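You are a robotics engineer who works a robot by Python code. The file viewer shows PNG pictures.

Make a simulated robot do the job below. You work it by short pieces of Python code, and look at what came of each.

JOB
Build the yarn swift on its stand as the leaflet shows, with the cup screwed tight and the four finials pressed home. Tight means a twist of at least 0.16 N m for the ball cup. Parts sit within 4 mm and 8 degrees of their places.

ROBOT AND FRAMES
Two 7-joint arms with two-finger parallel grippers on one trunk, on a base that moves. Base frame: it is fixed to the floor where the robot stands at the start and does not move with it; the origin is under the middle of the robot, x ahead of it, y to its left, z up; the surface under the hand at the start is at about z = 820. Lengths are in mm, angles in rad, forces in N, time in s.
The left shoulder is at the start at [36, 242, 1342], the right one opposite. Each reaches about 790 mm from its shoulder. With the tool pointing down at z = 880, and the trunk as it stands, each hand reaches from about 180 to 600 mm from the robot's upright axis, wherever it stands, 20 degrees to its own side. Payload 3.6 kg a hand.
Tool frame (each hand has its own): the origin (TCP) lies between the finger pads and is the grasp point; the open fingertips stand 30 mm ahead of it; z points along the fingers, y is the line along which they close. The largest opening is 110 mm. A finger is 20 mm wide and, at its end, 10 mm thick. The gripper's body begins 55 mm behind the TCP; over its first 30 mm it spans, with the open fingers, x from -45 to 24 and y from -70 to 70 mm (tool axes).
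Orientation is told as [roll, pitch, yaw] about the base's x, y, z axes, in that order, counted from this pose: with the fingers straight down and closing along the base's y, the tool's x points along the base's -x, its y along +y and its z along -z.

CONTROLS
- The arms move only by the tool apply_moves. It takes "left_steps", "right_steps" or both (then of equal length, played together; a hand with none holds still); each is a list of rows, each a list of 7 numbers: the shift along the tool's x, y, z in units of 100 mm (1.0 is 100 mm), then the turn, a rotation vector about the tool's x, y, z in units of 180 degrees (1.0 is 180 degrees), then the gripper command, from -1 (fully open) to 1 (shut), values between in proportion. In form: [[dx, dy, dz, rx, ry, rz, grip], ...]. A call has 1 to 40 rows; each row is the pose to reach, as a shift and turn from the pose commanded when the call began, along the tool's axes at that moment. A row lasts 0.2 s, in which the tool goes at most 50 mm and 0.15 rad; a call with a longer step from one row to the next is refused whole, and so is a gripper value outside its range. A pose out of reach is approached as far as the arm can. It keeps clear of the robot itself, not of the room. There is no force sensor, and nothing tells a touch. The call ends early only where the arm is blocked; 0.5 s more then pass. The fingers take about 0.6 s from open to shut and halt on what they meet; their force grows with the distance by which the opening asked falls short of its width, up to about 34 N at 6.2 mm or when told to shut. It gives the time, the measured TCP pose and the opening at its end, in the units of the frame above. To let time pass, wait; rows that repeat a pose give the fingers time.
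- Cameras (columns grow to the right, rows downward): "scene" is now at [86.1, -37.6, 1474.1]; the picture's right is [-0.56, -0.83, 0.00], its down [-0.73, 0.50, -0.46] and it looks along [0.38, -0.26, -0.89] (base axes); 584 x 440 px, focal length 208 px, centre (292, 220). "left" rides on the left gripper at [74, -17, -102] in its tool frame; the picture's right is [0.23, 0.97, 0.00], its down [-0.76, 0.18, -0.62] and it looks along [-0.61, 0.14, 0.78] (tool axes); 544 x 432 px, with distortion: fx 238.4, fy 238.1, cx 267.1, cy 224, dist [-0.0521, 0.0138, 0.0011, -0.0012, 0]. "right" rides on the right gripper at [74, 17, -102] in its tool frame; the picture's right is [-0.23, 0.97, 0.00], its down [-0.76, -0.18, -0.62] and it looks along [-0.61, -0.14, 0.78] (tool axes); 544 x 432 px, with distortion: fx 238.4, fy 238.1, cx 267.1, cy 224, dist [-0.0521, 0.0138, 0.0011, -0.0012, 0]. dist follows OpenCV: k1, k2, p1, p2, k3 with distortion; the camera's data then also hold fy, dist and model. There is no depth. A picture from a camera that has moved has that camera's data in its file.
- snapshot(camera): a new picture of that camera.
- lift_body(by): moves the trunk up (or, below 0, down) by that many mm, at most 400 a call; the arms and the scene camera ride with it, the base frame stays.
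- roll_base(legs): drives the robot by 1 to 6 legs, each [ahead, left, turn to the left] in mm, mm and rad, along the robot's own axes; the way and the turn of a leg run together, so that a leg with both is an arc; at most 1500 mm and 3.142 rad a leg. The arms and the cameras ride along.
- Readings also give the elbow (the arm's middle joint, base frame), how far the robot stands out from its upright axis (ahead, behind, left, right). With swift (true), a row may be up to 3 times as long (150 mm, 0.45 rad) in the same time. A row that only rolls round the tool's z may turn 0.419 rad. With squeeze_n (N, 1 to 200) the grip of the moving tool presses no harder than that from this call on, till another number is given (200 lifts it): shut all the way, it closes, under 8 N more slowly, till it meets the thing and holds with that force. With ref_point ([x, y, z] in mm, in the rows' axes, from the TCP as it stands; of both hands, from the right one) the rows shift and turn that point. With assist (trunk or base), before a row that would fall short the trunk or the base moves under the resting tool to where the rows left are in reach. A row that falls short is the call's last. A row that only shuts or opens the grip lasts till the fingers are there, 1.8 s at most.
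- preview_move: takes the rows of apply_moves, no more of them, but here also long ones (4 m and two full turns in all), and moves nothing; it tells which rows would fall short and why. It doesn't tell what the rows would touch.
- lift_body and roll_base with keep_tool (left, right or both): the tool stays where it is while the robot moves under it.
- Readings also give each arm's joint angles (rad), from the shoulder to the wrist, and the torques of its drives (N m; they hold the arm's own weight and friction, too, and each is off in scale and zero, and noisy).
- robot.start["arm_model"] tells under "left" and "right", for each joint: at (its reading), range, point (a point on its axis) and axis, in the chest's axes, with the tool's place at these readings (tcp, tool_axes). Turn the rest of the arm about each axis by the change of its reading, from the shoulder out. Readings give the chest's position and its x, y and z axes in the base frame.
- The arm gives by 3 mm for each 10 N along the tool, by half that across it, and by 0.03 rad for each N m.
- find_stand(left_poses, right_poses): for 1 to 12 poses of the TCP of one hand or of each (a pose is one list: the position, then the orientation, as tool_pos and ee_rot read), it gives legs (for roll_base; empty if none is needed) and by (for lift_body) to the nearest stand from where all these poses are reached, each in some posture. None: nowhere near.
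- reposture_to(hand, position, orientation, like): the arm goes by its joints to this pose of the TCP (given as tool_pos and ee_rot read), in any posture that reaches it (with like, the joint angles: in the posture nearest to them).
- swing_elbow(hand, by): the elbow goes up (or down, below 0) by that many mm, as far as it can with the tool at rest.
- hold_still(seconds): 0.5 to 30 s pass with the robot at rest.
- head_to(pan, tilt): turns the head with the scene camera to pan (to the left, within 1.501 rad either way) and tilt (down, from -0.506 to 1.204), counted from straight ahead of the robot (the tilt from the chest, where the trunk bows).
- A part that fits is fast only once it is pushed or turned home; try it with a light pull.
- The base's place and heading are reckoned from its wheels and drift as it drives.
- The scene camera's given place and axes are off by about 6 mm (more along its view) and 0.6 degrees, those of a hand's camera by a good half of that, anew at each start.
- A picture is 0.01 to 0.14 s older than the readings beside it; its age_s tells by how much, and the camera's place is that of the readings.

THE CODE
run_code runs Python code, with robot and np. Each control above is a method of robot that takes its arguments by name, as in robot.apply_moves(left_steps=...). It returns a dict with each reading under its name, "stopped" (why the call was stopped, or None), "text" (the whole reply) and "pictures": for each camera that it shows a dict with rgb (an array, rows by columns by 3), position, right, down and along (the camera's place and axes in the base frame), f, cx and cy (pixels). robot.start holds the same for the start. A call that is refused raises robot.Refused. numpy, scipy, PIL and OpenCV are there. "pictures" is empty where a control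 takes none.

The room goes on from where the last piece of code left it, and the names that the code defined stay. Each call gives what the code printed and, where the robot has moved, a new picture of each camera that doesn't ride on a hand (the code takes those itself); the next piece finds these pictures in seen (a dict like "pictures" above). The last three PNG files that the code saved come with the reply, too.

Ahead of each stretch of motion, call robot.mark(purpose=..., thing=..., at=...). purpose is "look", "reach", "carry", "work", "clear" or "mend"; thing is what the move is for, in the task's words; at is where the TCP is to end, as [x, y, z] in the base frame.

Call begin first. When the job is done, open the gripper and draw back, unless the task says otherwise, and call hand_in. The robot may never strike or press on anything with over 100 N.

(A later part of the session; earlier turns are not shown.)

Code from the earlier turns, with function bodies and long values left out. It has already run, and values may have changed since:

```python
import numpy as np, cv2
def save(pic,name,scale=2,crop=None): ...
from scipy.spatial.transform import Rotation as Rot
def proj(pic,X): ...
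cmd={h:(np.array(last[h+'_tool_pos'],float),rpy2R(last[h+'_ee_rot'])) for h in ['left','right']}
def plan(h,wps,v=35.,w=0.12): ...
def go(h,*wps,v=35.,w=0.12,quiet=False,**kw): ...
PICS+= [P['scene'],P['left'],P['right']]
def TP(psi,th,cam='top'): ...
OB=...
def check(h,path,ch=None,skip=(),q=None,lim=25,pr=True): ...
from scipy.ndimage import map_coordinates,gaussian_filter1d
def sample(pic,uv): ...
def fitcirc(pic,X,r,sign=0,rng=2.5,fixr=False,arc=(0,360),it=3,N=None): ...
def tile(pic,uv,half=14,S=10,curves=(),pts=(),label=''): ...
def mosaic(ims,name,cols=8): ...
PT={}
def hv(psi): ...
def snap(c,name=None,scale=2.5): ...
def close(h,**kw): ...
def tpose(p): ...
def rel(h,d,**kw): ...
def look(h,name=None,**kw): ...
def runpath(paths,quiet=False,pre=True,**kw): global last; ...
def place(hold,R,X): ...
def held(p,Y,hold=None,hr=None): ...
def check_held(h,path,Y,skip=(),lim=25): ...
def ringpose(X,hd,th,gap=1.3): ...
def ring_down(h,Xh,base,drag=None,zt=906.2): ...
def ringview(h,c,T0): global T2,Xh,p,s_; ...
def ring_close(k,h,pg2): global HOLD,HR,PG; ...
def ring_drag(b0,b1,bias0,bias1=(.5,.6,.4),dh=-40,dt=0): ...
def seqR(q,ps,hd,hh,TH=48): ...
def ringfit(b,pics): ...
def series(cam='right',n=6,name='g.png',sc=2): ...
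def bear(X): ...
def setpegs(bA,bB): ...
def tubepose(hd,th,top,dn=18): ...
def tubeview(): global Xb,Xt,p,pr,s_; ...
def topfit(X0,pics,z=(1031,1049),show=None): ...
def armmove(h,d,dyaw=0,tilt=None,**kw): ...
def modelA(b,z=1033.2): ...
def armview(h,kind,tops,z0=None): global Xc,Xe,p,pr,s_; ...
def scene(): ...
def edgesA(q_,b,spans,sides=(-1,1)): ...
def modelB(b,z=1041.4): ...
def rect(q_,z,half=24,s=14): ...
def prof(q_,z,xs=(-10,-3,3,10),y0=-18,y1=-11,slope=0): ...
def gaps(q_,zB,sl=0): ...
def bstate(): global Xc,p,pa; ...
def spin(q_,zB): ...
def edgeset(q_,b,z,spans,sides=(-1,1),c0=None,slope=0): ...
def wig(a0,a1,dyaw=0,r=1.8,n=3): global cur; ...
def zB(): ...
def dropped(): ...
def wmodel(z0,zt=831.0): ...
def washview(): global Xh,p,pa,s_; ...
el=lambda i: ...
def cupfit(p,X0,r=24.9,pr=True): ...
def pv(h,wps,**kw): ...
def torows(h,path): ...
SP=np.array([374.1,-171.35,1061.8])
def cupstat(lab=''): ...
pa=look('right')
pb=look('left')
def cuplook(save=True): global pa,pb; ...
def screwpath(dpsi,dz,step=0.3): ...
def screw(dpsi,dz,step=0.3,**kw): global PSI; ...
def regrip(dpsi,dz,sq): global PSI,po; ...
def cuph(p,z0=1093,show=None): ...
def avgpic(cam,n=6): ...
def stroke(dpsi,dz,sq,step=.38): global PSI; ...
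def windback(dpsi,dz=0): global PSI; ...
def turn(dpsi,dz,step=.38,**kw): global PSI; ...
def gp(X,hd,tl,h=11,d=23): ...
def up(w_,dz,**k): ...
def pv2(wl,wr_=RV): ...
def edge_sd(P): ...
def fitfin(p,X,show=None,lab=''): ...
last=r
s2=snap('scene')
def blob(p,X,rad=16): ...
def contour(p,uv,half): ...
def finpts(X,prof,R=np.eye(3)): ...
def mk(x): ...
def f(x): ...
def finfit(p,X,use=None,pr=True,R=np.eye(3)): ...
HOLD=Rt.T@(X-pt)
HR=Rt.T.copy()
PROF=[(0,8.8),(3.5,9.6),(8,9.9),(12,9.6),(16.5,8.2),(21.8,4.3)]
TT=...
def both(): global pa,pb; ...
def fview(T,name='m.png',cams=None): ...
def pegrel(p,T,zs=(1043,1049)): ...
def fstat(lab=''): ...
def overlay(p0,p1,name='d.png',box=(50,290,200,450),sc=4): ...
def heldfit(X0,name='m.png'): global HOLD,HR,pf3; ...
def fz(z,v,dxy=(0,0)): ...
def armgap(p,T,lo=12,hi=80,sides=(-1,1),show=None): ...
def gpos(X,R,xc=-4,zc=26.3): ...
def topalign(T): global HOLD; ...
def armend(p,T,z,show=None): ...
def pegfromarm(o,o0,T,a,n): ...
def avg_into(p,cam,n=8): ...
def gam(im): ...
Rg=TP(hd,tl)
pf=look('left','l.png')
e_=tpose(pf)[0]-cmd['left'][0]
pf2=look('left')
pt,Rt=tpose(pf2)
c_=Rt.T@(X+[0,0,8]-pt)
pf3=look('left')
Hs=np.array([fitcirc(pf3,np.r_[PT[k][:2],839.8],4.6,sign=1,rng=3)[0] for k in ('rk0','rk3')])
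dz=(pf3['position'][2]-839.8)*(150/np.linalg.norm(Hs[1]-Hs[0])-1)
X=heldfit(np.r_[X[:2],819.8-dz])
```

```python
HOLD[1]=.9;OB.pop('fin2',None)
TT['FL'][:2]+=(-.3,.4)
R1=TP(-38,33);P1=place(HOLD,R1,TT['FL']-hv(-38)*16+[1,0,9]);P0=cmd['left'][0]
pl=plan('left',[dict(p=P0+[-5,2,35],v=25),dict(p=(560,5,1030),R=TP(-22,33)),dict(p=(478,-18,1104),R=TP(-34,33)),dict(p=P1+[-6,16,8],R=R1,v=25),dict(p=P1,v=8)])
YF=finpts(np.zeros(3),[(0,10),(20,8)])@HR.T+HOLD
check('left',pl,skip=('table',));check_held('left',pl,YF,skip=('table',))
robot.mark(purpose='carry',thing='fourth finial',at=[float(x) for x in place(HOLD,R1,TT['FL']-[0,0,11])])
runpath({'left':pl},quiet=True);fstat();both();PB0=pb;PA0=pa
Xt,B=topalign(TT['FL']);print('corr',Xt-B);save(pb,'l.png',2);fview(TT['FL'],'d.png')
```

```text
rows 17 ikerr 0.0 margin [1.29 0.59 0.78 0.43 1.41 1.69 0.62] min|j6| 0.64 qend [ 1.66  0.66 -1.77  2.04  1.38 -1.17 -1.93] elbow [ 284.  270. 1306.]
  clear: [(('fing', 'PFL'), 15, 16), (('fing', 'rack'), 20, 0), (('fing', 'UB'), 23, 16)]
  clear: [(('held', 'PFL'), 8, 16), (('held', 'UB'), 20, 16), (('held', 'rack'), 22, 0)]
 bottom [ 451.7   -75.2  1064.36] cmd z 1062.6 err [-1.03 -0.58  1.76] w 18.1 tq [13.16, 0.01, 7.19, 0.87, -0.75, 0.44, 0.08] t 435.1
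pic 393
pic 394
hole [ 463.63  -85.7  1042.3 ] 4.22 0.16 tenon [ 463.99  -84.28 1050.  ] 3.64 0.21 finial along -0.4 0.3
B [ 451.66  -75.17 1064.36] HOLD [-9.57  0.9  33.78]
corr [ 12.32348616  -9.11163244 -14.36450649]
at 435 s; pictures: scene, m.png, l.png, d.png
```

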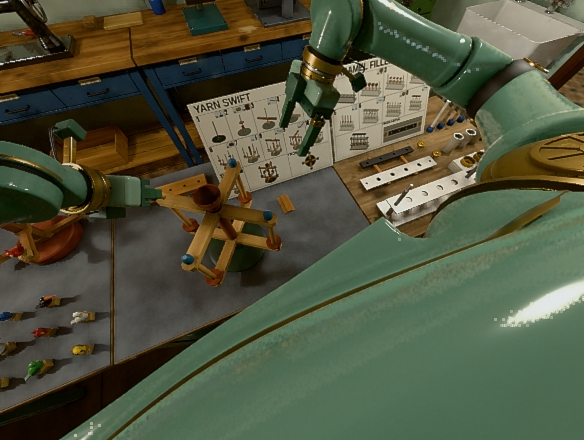

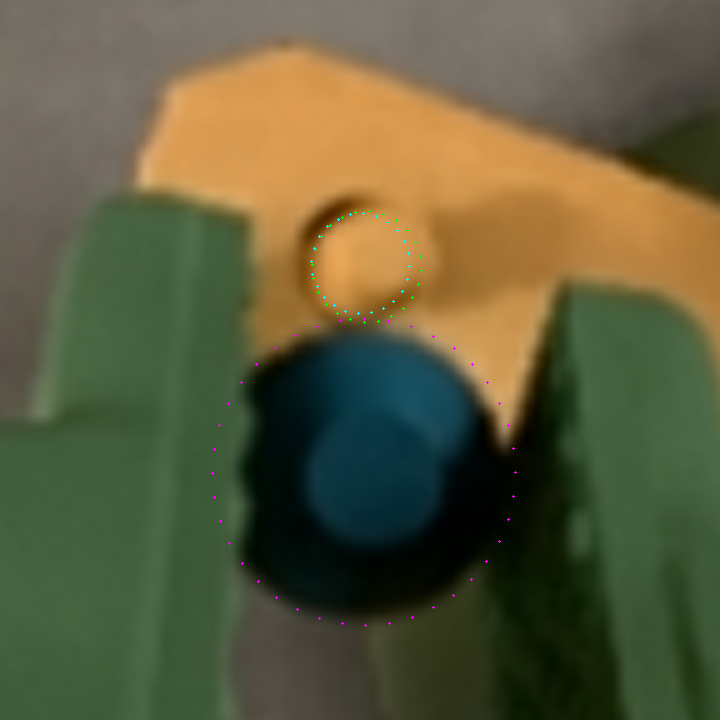

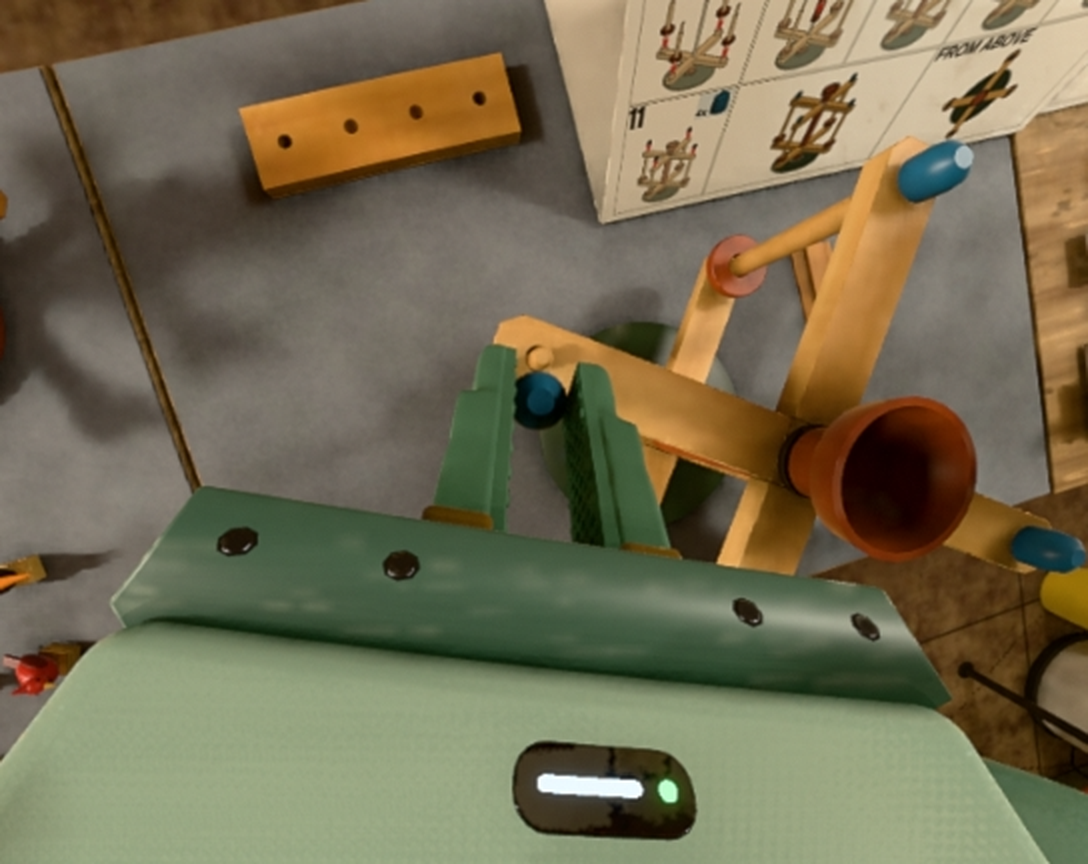

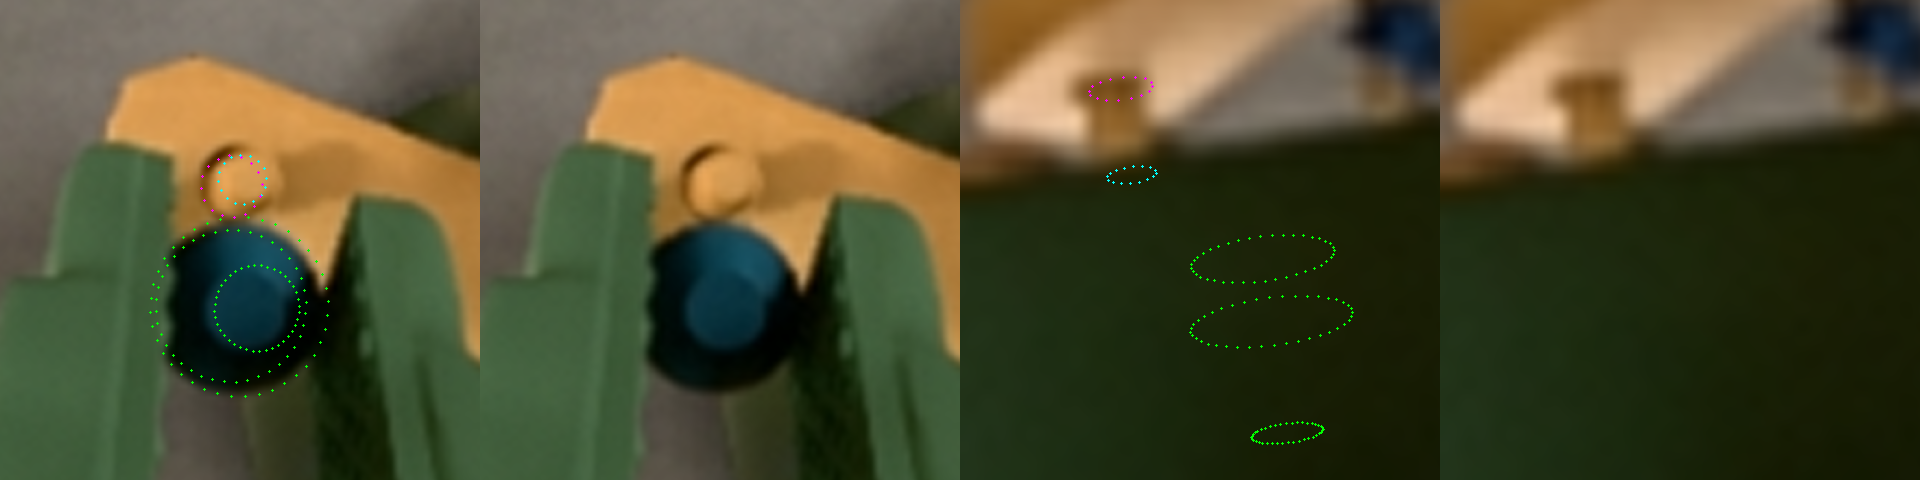

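```python
TT['FL'][:2]=(463.65,-85.5)
def marks(p):
    M={}
    for k in ('rk0','rk1','rk2','rk3'): M[k]=fitcirc(p,np.r_[PT[k][:2],839.8],4.6,sign=1,rng=3)[0]
    c,r_,e=fitcirc(p,np.r_[SP[:2],1089.],28,rng=3);c,r_,e=fitcirc(p,c,r_,rng=1.5);M['cup']=c;M['cr']=r_
    a=np.r_[(TT['FL']-SP)[:2],0];a/=np.linalg.norm(a);n=np.array([-a[1],a[0],0]);O=np.r_[TT['FL'][:2],1042.3]
    P_=O-14*n+np.linspace(-8,4,11)[:,None]*a;s=np.linspace(-2.5,2.5,51)
    G=gaussian_filter1d(sample(p,proj(p,P_[:,None]-s[None,:,None]*n)),2.5,axis=1,order=1,mode='nearest');M['edge']=s[np.linalg.norm(G,axis=2).mean(0).argmax()]
    return M,a,n
M0,a,n=marks(PB0)
dxy=(12.0,-10.3)
go('left',fz(1059,7,dxy),fz(1053.6,3,dxy),quiet=True);fstat('above');both()
M1,a,n=marks(pb);B=held(pb,[0,0,0])
print({k:np.round(M1[k]-M0[k],2) for k in M0},'a',a,'n',n,'B',B,'T',TT['FL'])
print('yaw/tilt change read',np.degrees(Rot.from_matrix(tpose(pb)[1]@tpose(PB0)[1].T).as_rotvec()))
fview(TT['FL'])
```

```text
above bottom [ 463.36  -86.27 1055.96] cmd z 1053.6 err [-1.33 -1.38  2.36] w 18.1 tq [13.24, -0.71, 7.14, 0.26, -0.76, 0.44, 0.04] t 436.6
pic 395
pic 396
{'rk0': array([-0.35, -0.74,  0.  ]), 'rk1': array([-0.33, -0.87,  0.  ]), 'rk2': array([-0.19, -0.63,  0.  ]), 'rk3': array([-0.54, -1.05,  0.  ]), 'cup': array([ 0.14, -0.93,  0.  ]), 'cr': -0.0, 'edge': 1.0} a [0.72186235 0.69203666 0.        ] n [-0.69203666  0.72186235  0.        ] B [ 463.36291357  -86.26534689 1055.96450649] T [ 463.65  -85.5  1053.6 ]
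yaw/tilt change read [0. 0. 0.]
at 437 s; pictures: scene, m.png
```

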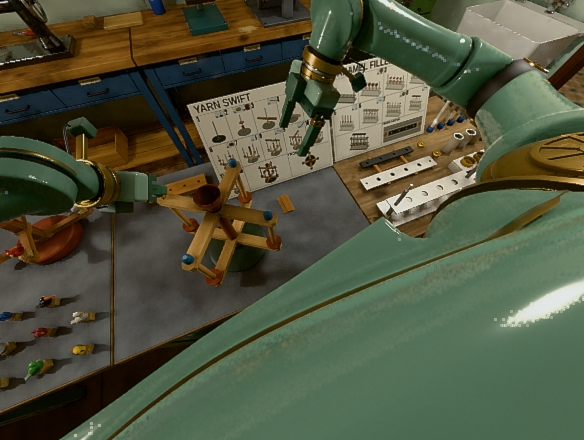

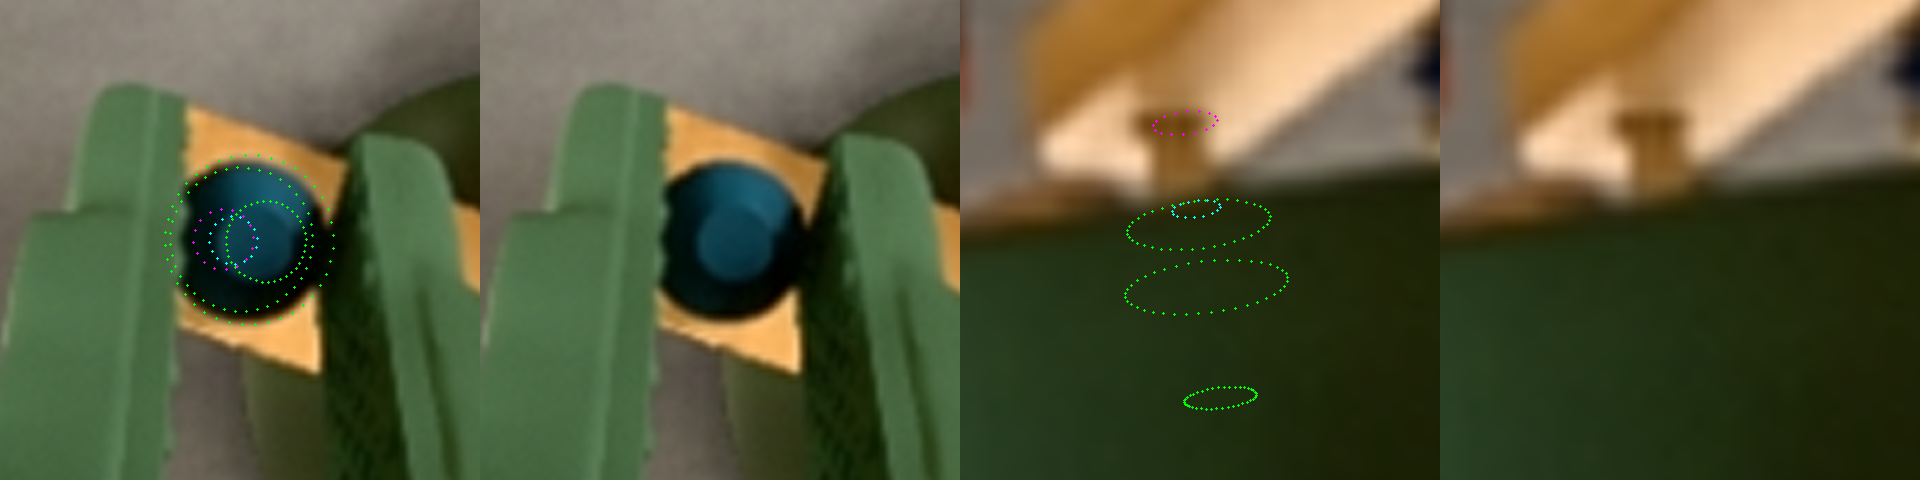

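```python
cF=proj(pa,TT['FL']-[0,0,14])
go('left',fz(1046.8,2,(.3,-.1)),quiet=True);e=fstat('entered');both();Q=[(PICS[396],PICS[395]),(pa,pb)]
mosaic([gam(tile(a_,cF,20,11)) for a_,b_ in Q]+[gam(tile(b_,(272,195),44,5)) for a_,b_ in Q],'m.png',4);overlay(PICS[396],pa)
```

```text
entered bottom [ 463.86  -84.57 1049.06] cmd z 1046.8 err [-1.13  0.42  2.26] w 18.1 tq [13.65, -0.66, 7.24, 0.49, -0.74, 0.36, 0.08] t 437.8
pic 397
pic 398
at 438 s; pictures: scene, m.png, d.png
```

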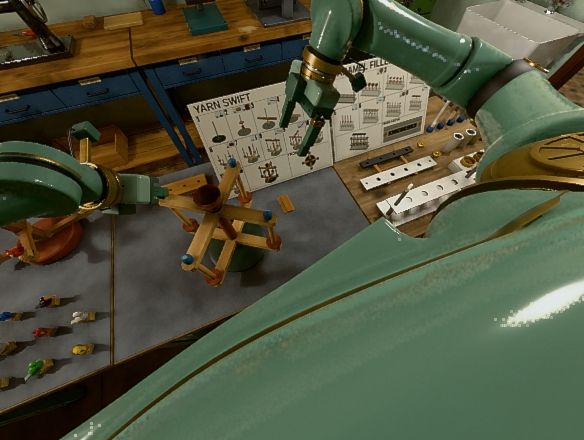

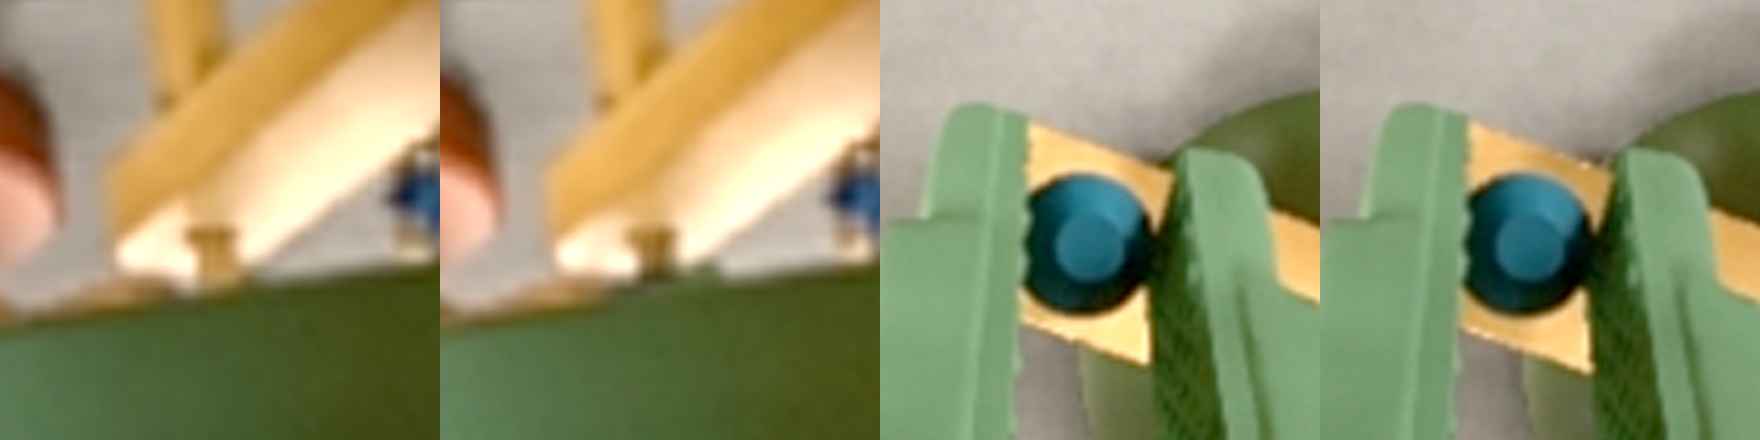

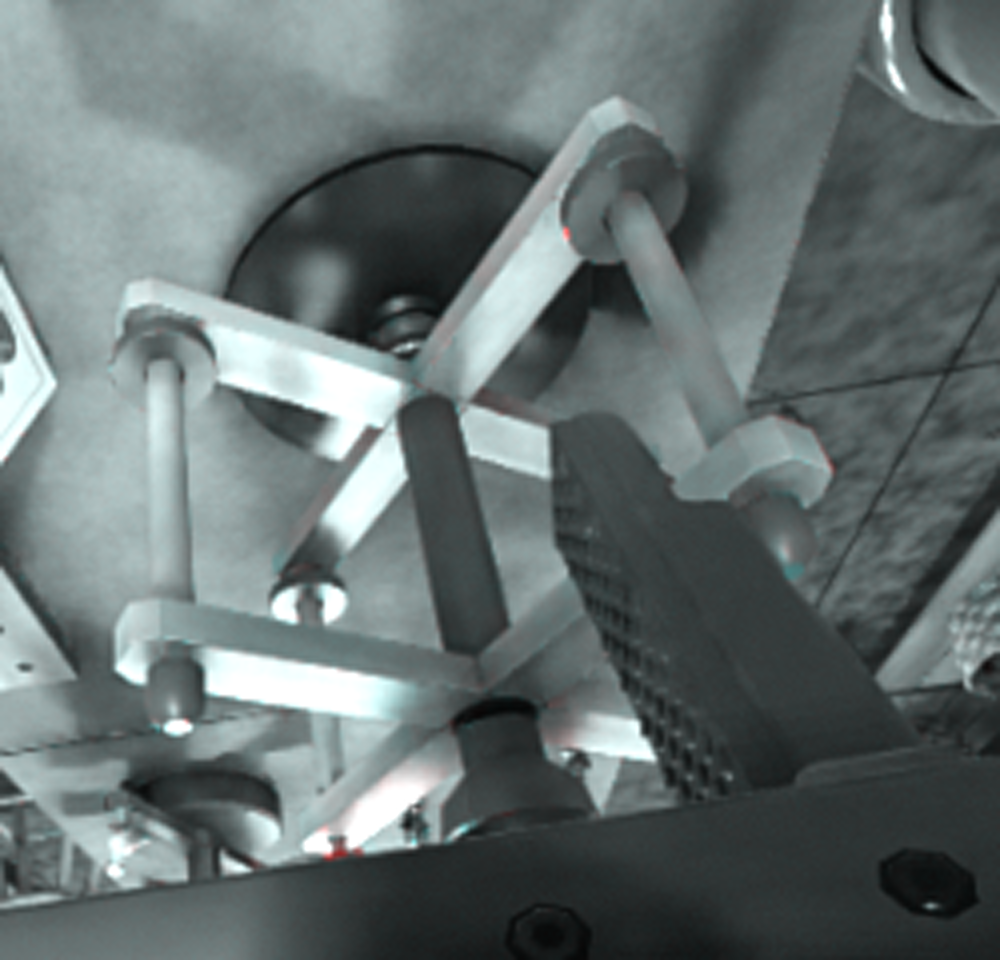

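```python
robot.mark(purpose='work',thing='fourth finial',at=[float(x) for x in cmd['left'][0]-[0,0,7]])
go('left',fz(1030.8,2.5),quiet=True);e=fstat('pressed');both();Q.append((pa,pb))
mosaic([gam(tile(a_,cF,20,11)) for a_,b_ in Q[1:]]+[gam(tile(b_,(272,195),44,5)) for a_,b_ in Q[1:]],'m.png',4);overlay(PICS[396],pa)
```

```text
pressed bottom [ 465.06  -85.44 1036.83] cmd z 1030.8 err [-0.13 -0.38  5.96] w 17.8 tq [10.81, -0.81, 4.26, 0.41, -0.03, 0.15, 0.05] t 439.7
pic 399
pic 400
at 440 s; pictures: scene, m.png, d.png
```

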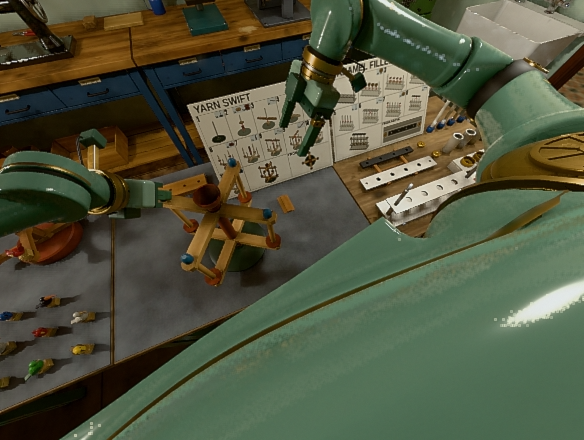

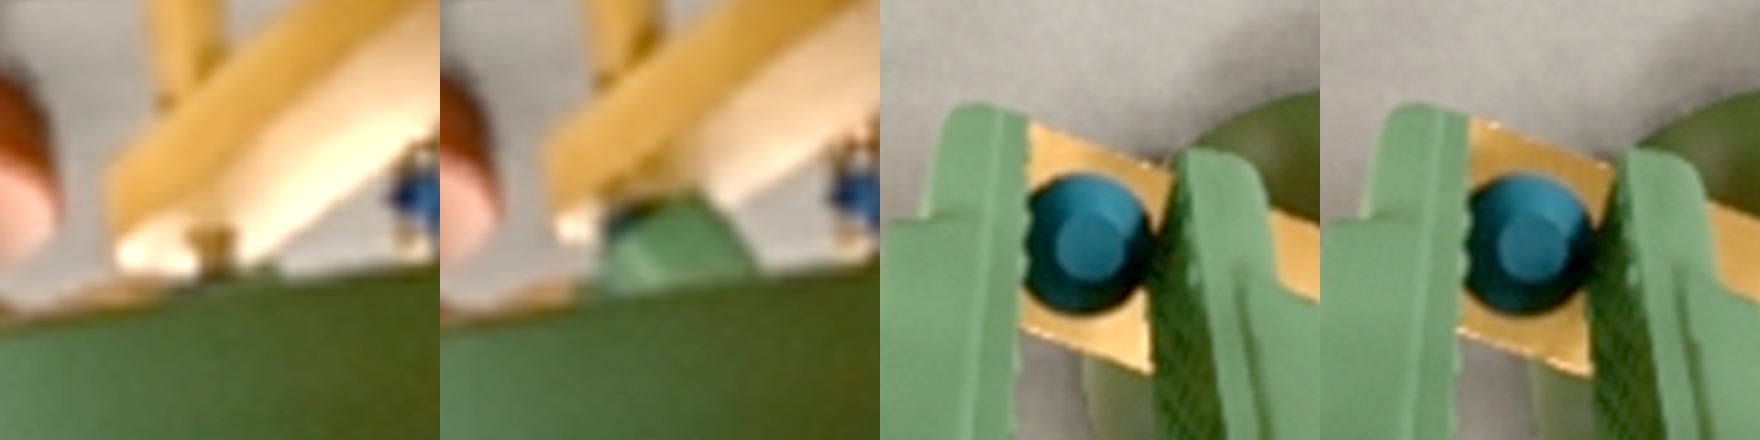

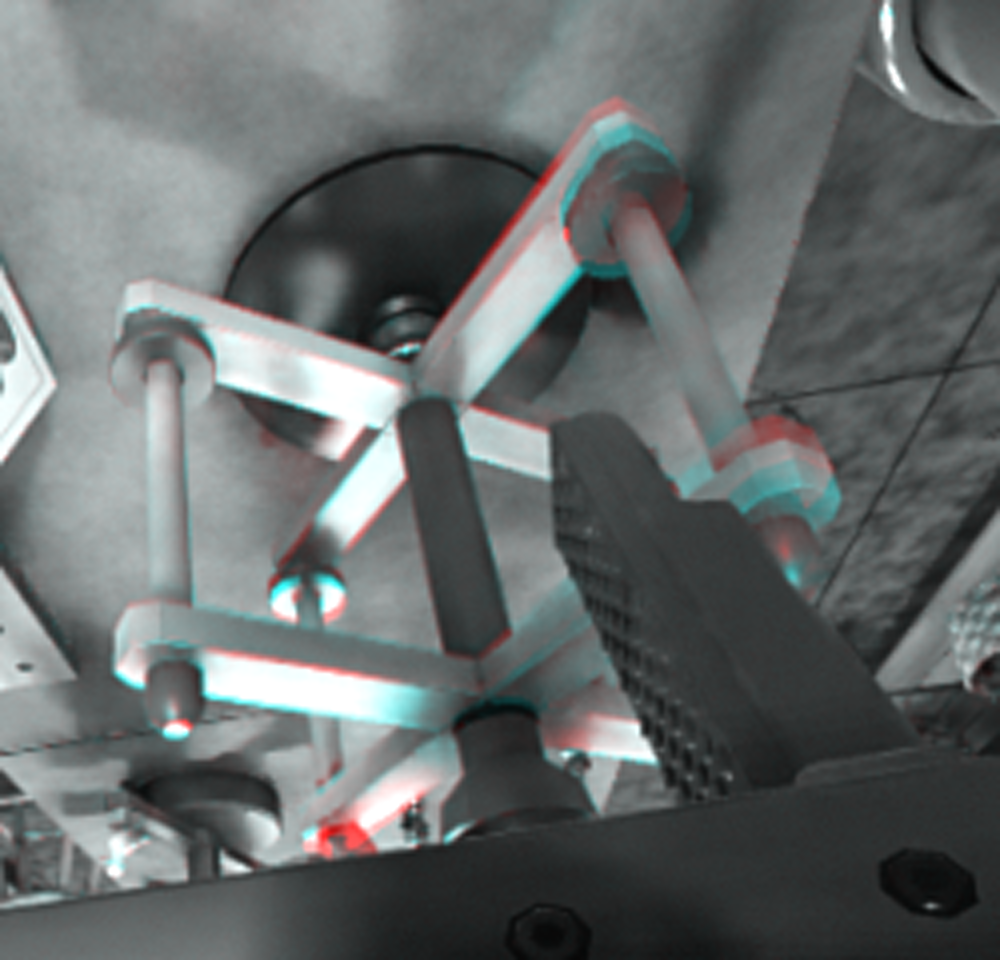

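```python
go('left',fz(1047.3,3.5),quiet=True);e=fstat('pulled');both();Q.append((pa,pb))
mosaic([gam(tile(a_,cF,20,11)) for a_,b_ in Q[1:]]+[gam(tile(b_,(272,195),44,5)) for a_,b_ in Q[1:]],'m.png',3);overlay(PICS[396],pa)
```

```text
pulled bottom [ 463.84  -84.94 1048.45] cmd z 1047.3 err [-1.13  0.02  1.16] w 17.8 tq [15.21, -0.66, 8.29, 0.19, -0.82, 0.45, 0.03] t 440.9
pic 401
pic 402
at 441 s; pictures: scene, m.png, d.png
```

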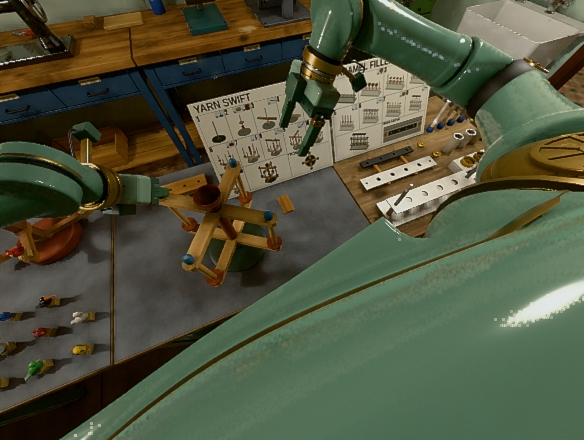

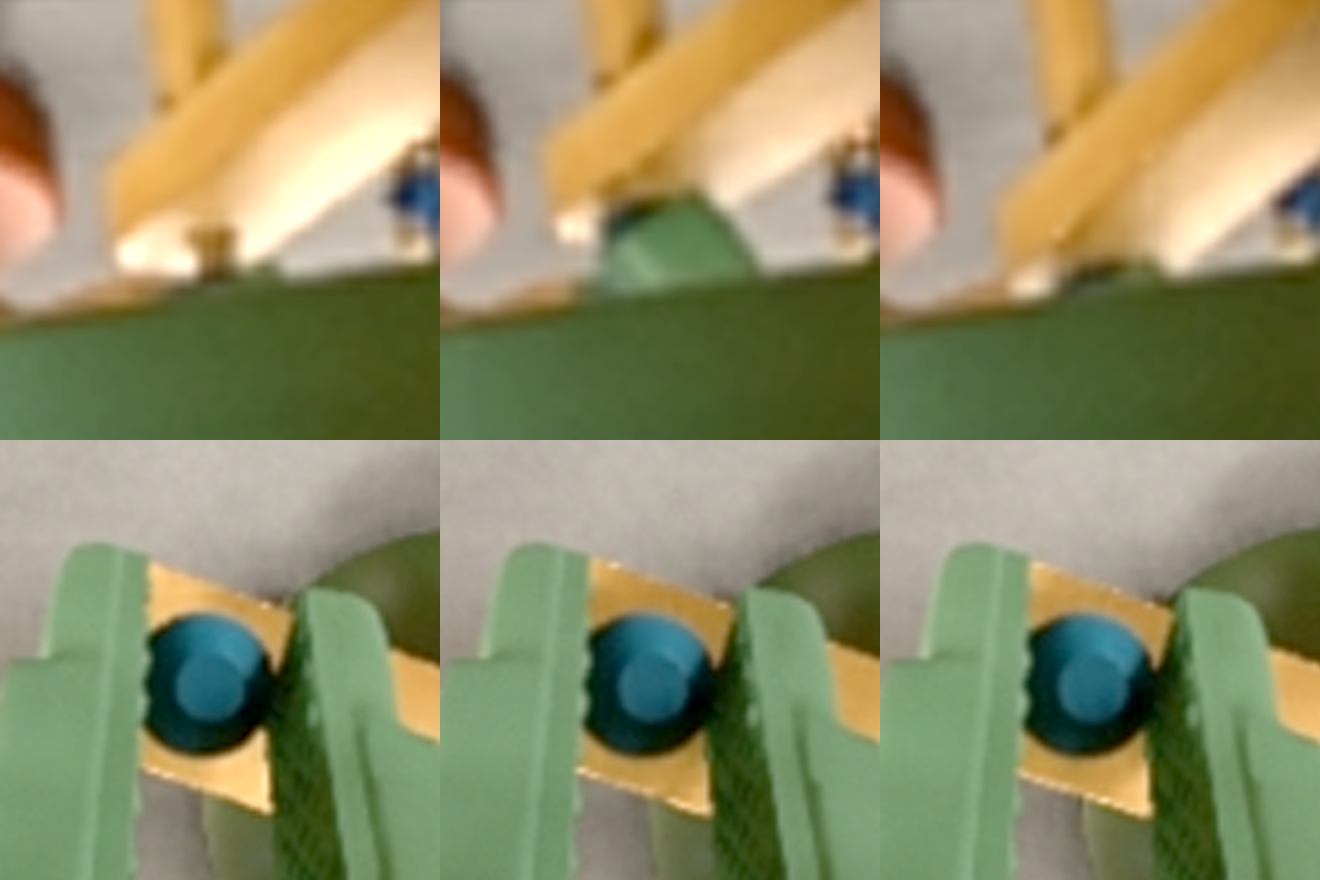

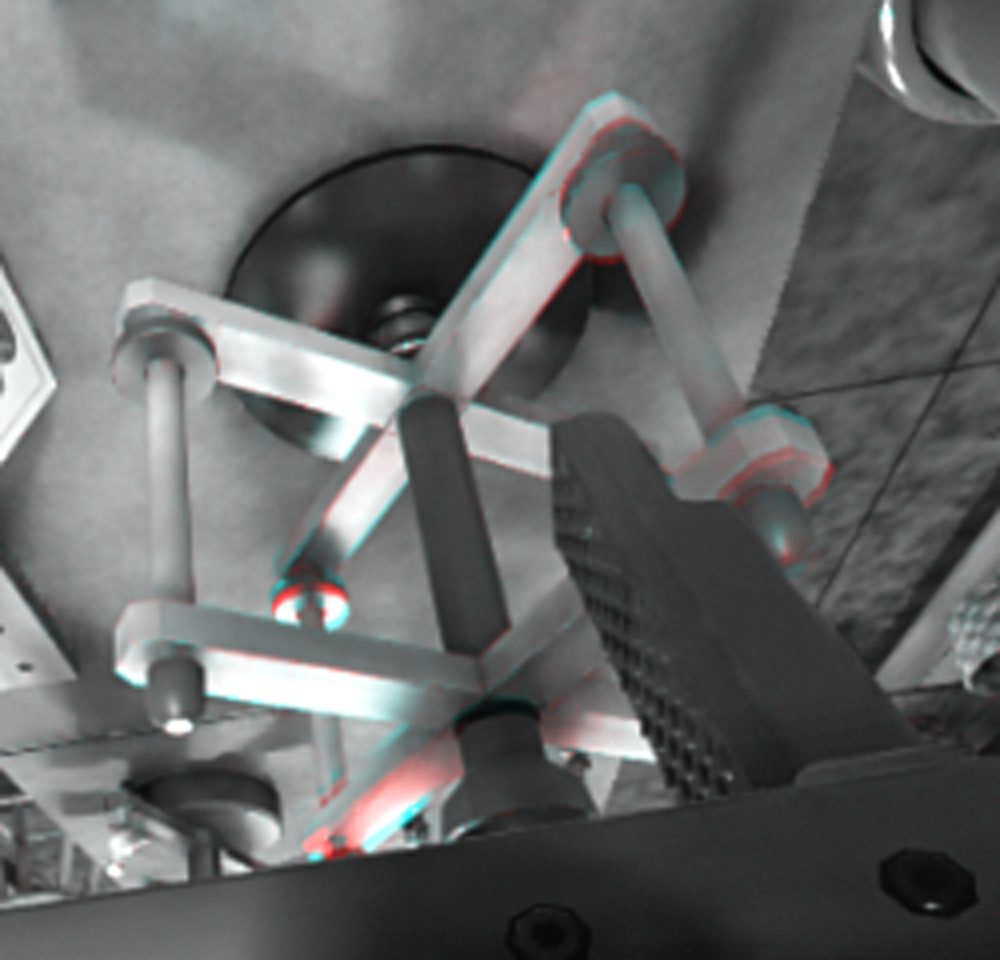

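```python
go('left',fz(1040.0,3),quiet=True);fstat('neutral')
OB['FFL']=('cyl',TT['FL'][0],TT['FL'][1],10,1042,1065)
wl=[dict(w=32,gnow=True),rel('left',(-4,3,28),v=15),dict(p=(425,-20,1125),R=TP(-52,42),w=60),dict(p=(400,50,1110),R=TP(-72,55),w=100)]
pl=plan('left',wl);check('left',pl[3:],skip=())
robot.mark(purpose='clear',thing='fourth finial',at=[400.,50.,1110.])
runpath({'left':pl})
both();save(pb,'l.png',2.5);save(pa,'r.png',2.5);overlay(PICS[337],pa)
```

```text
neutral bottom [ 463.47  -84.76 1041.86] cmd z 1040.0 err [-1.53  0.22  1.86] w 17.8 tq [13.53, -0.81, 7.11, 0.51, -0.6, 0.38, 0.03] t 442.0
  rows 7 ikerr 106.4 margin [1.29 1.13 0.79 0.34 0.78 1.8  0.  ] min|j6| 0.65 qend [ 0.89  1.2  -1.    2.07  2.08 -0.87 -3.  ] elbow [ 131.  385. 1226.]
  clear: [(('fing', 'FFL'), 22, 0)]
left pos [ 399.9   49.8 1113.6] rpy [ -0.8  55.3 107.1] w 100.0 err [-0.1 -0.2  3.6] [-0.14 -0.52 -0.2 ] q [ 0.37  0.24  0.18  2.07  2.1  -2.35 -3.02] elb [137.0, 179.2, 1027.1]
t 446.8 stopped None chest [-2.2, -139.4, 1308.1]
pic 403
pic 404
at 447 s; pictures: scene, l.png, r.png, d.png
```

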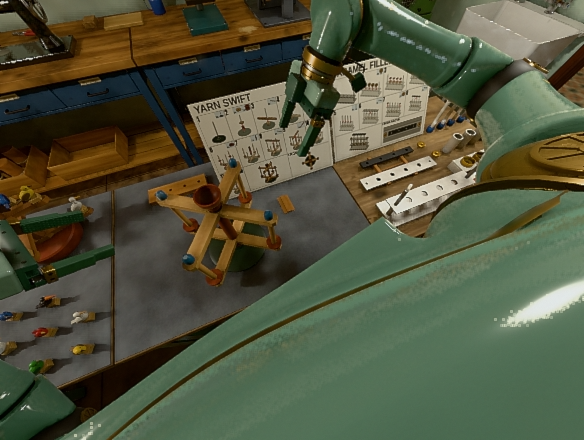

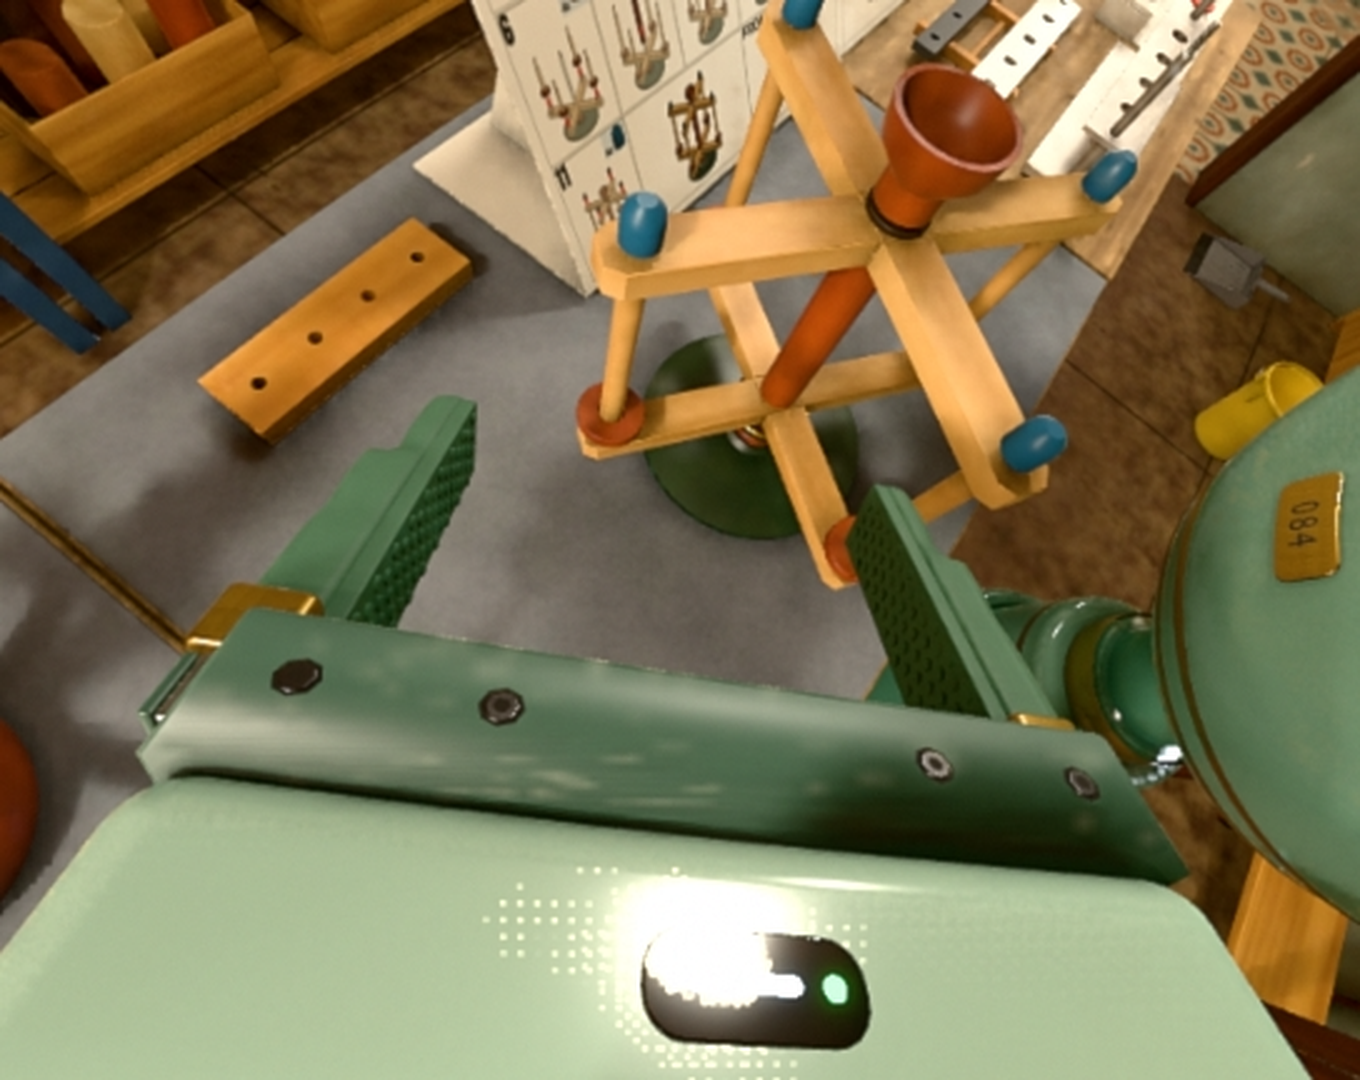

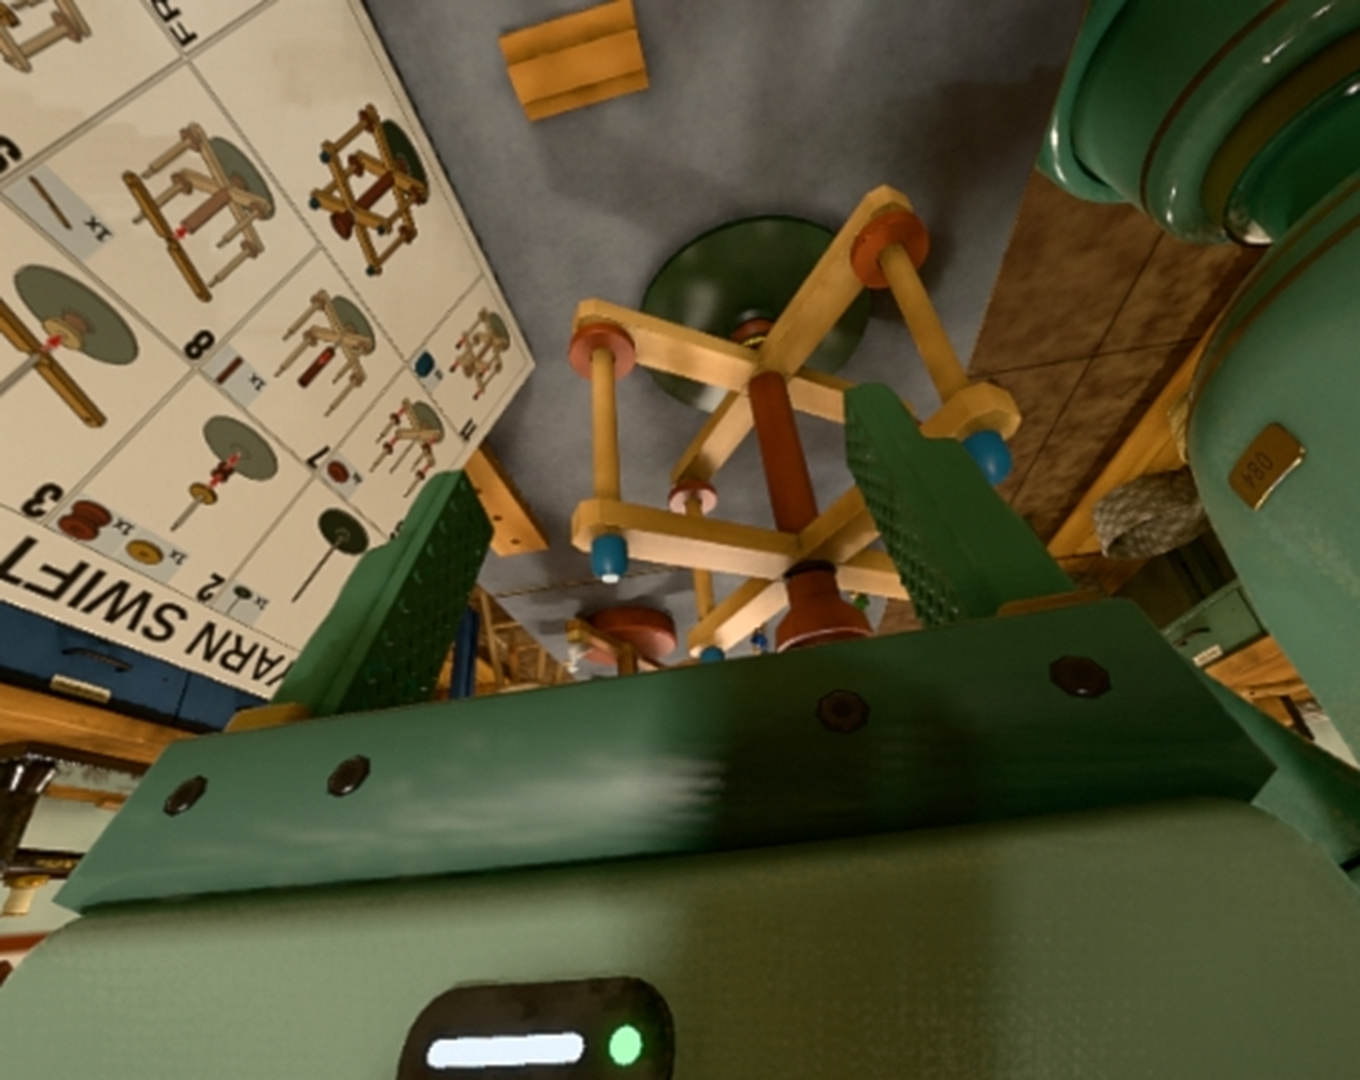

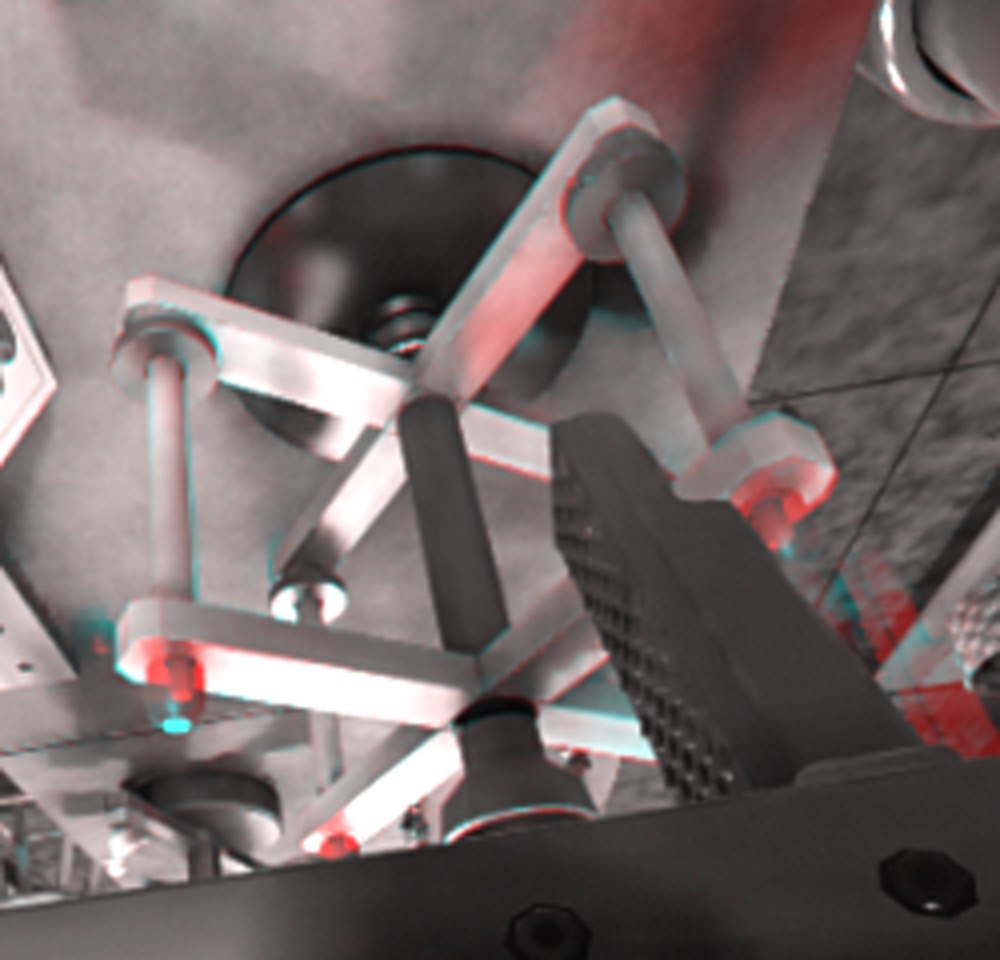

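```python
s3=snap('scene');overlay(s2,s3,'d.png',box=(60,440,0,500),sc=3)
ser=series('left',5,'g.png')
pa=avg_into(pa,'right');pb=avg_into(pb,'left')
fin=tile(PICS[393],(404,62),34,9)
side=np.rot90(tile(pa,(318,168),100,3.06),2)
ims=[fin,np.ascontiguousarray(side),tile(pb,proj(pb,np.r_[SP[:2],1055]),34,9)]
for k in ('FL','NL','NR'):
    Bf=np.r_[TT[k][:2],1042.5];ims.append(tile(pb,proj(pb,Bf+[0,0,5]),25.5,12,[finpts(Bf,[PROF[0],PROF[-1]])]))
mosaic(ims,'m.png',3)
print(last['left_elbow'],last['left_joint torques'],last['right_tool_pos'],last['right_grip_width'])
```

```text
pic 405
['', '', '', '', ''] moving px 0
[137.0, 179.2, 1027.1] [8.6, 2.77, 1.49, 4.77, 0.25, 0.82, 0.09] [383.5, -399.9, 1139.5] 90.1
at 447 s; pictures: d.png, g.png, m.png
```

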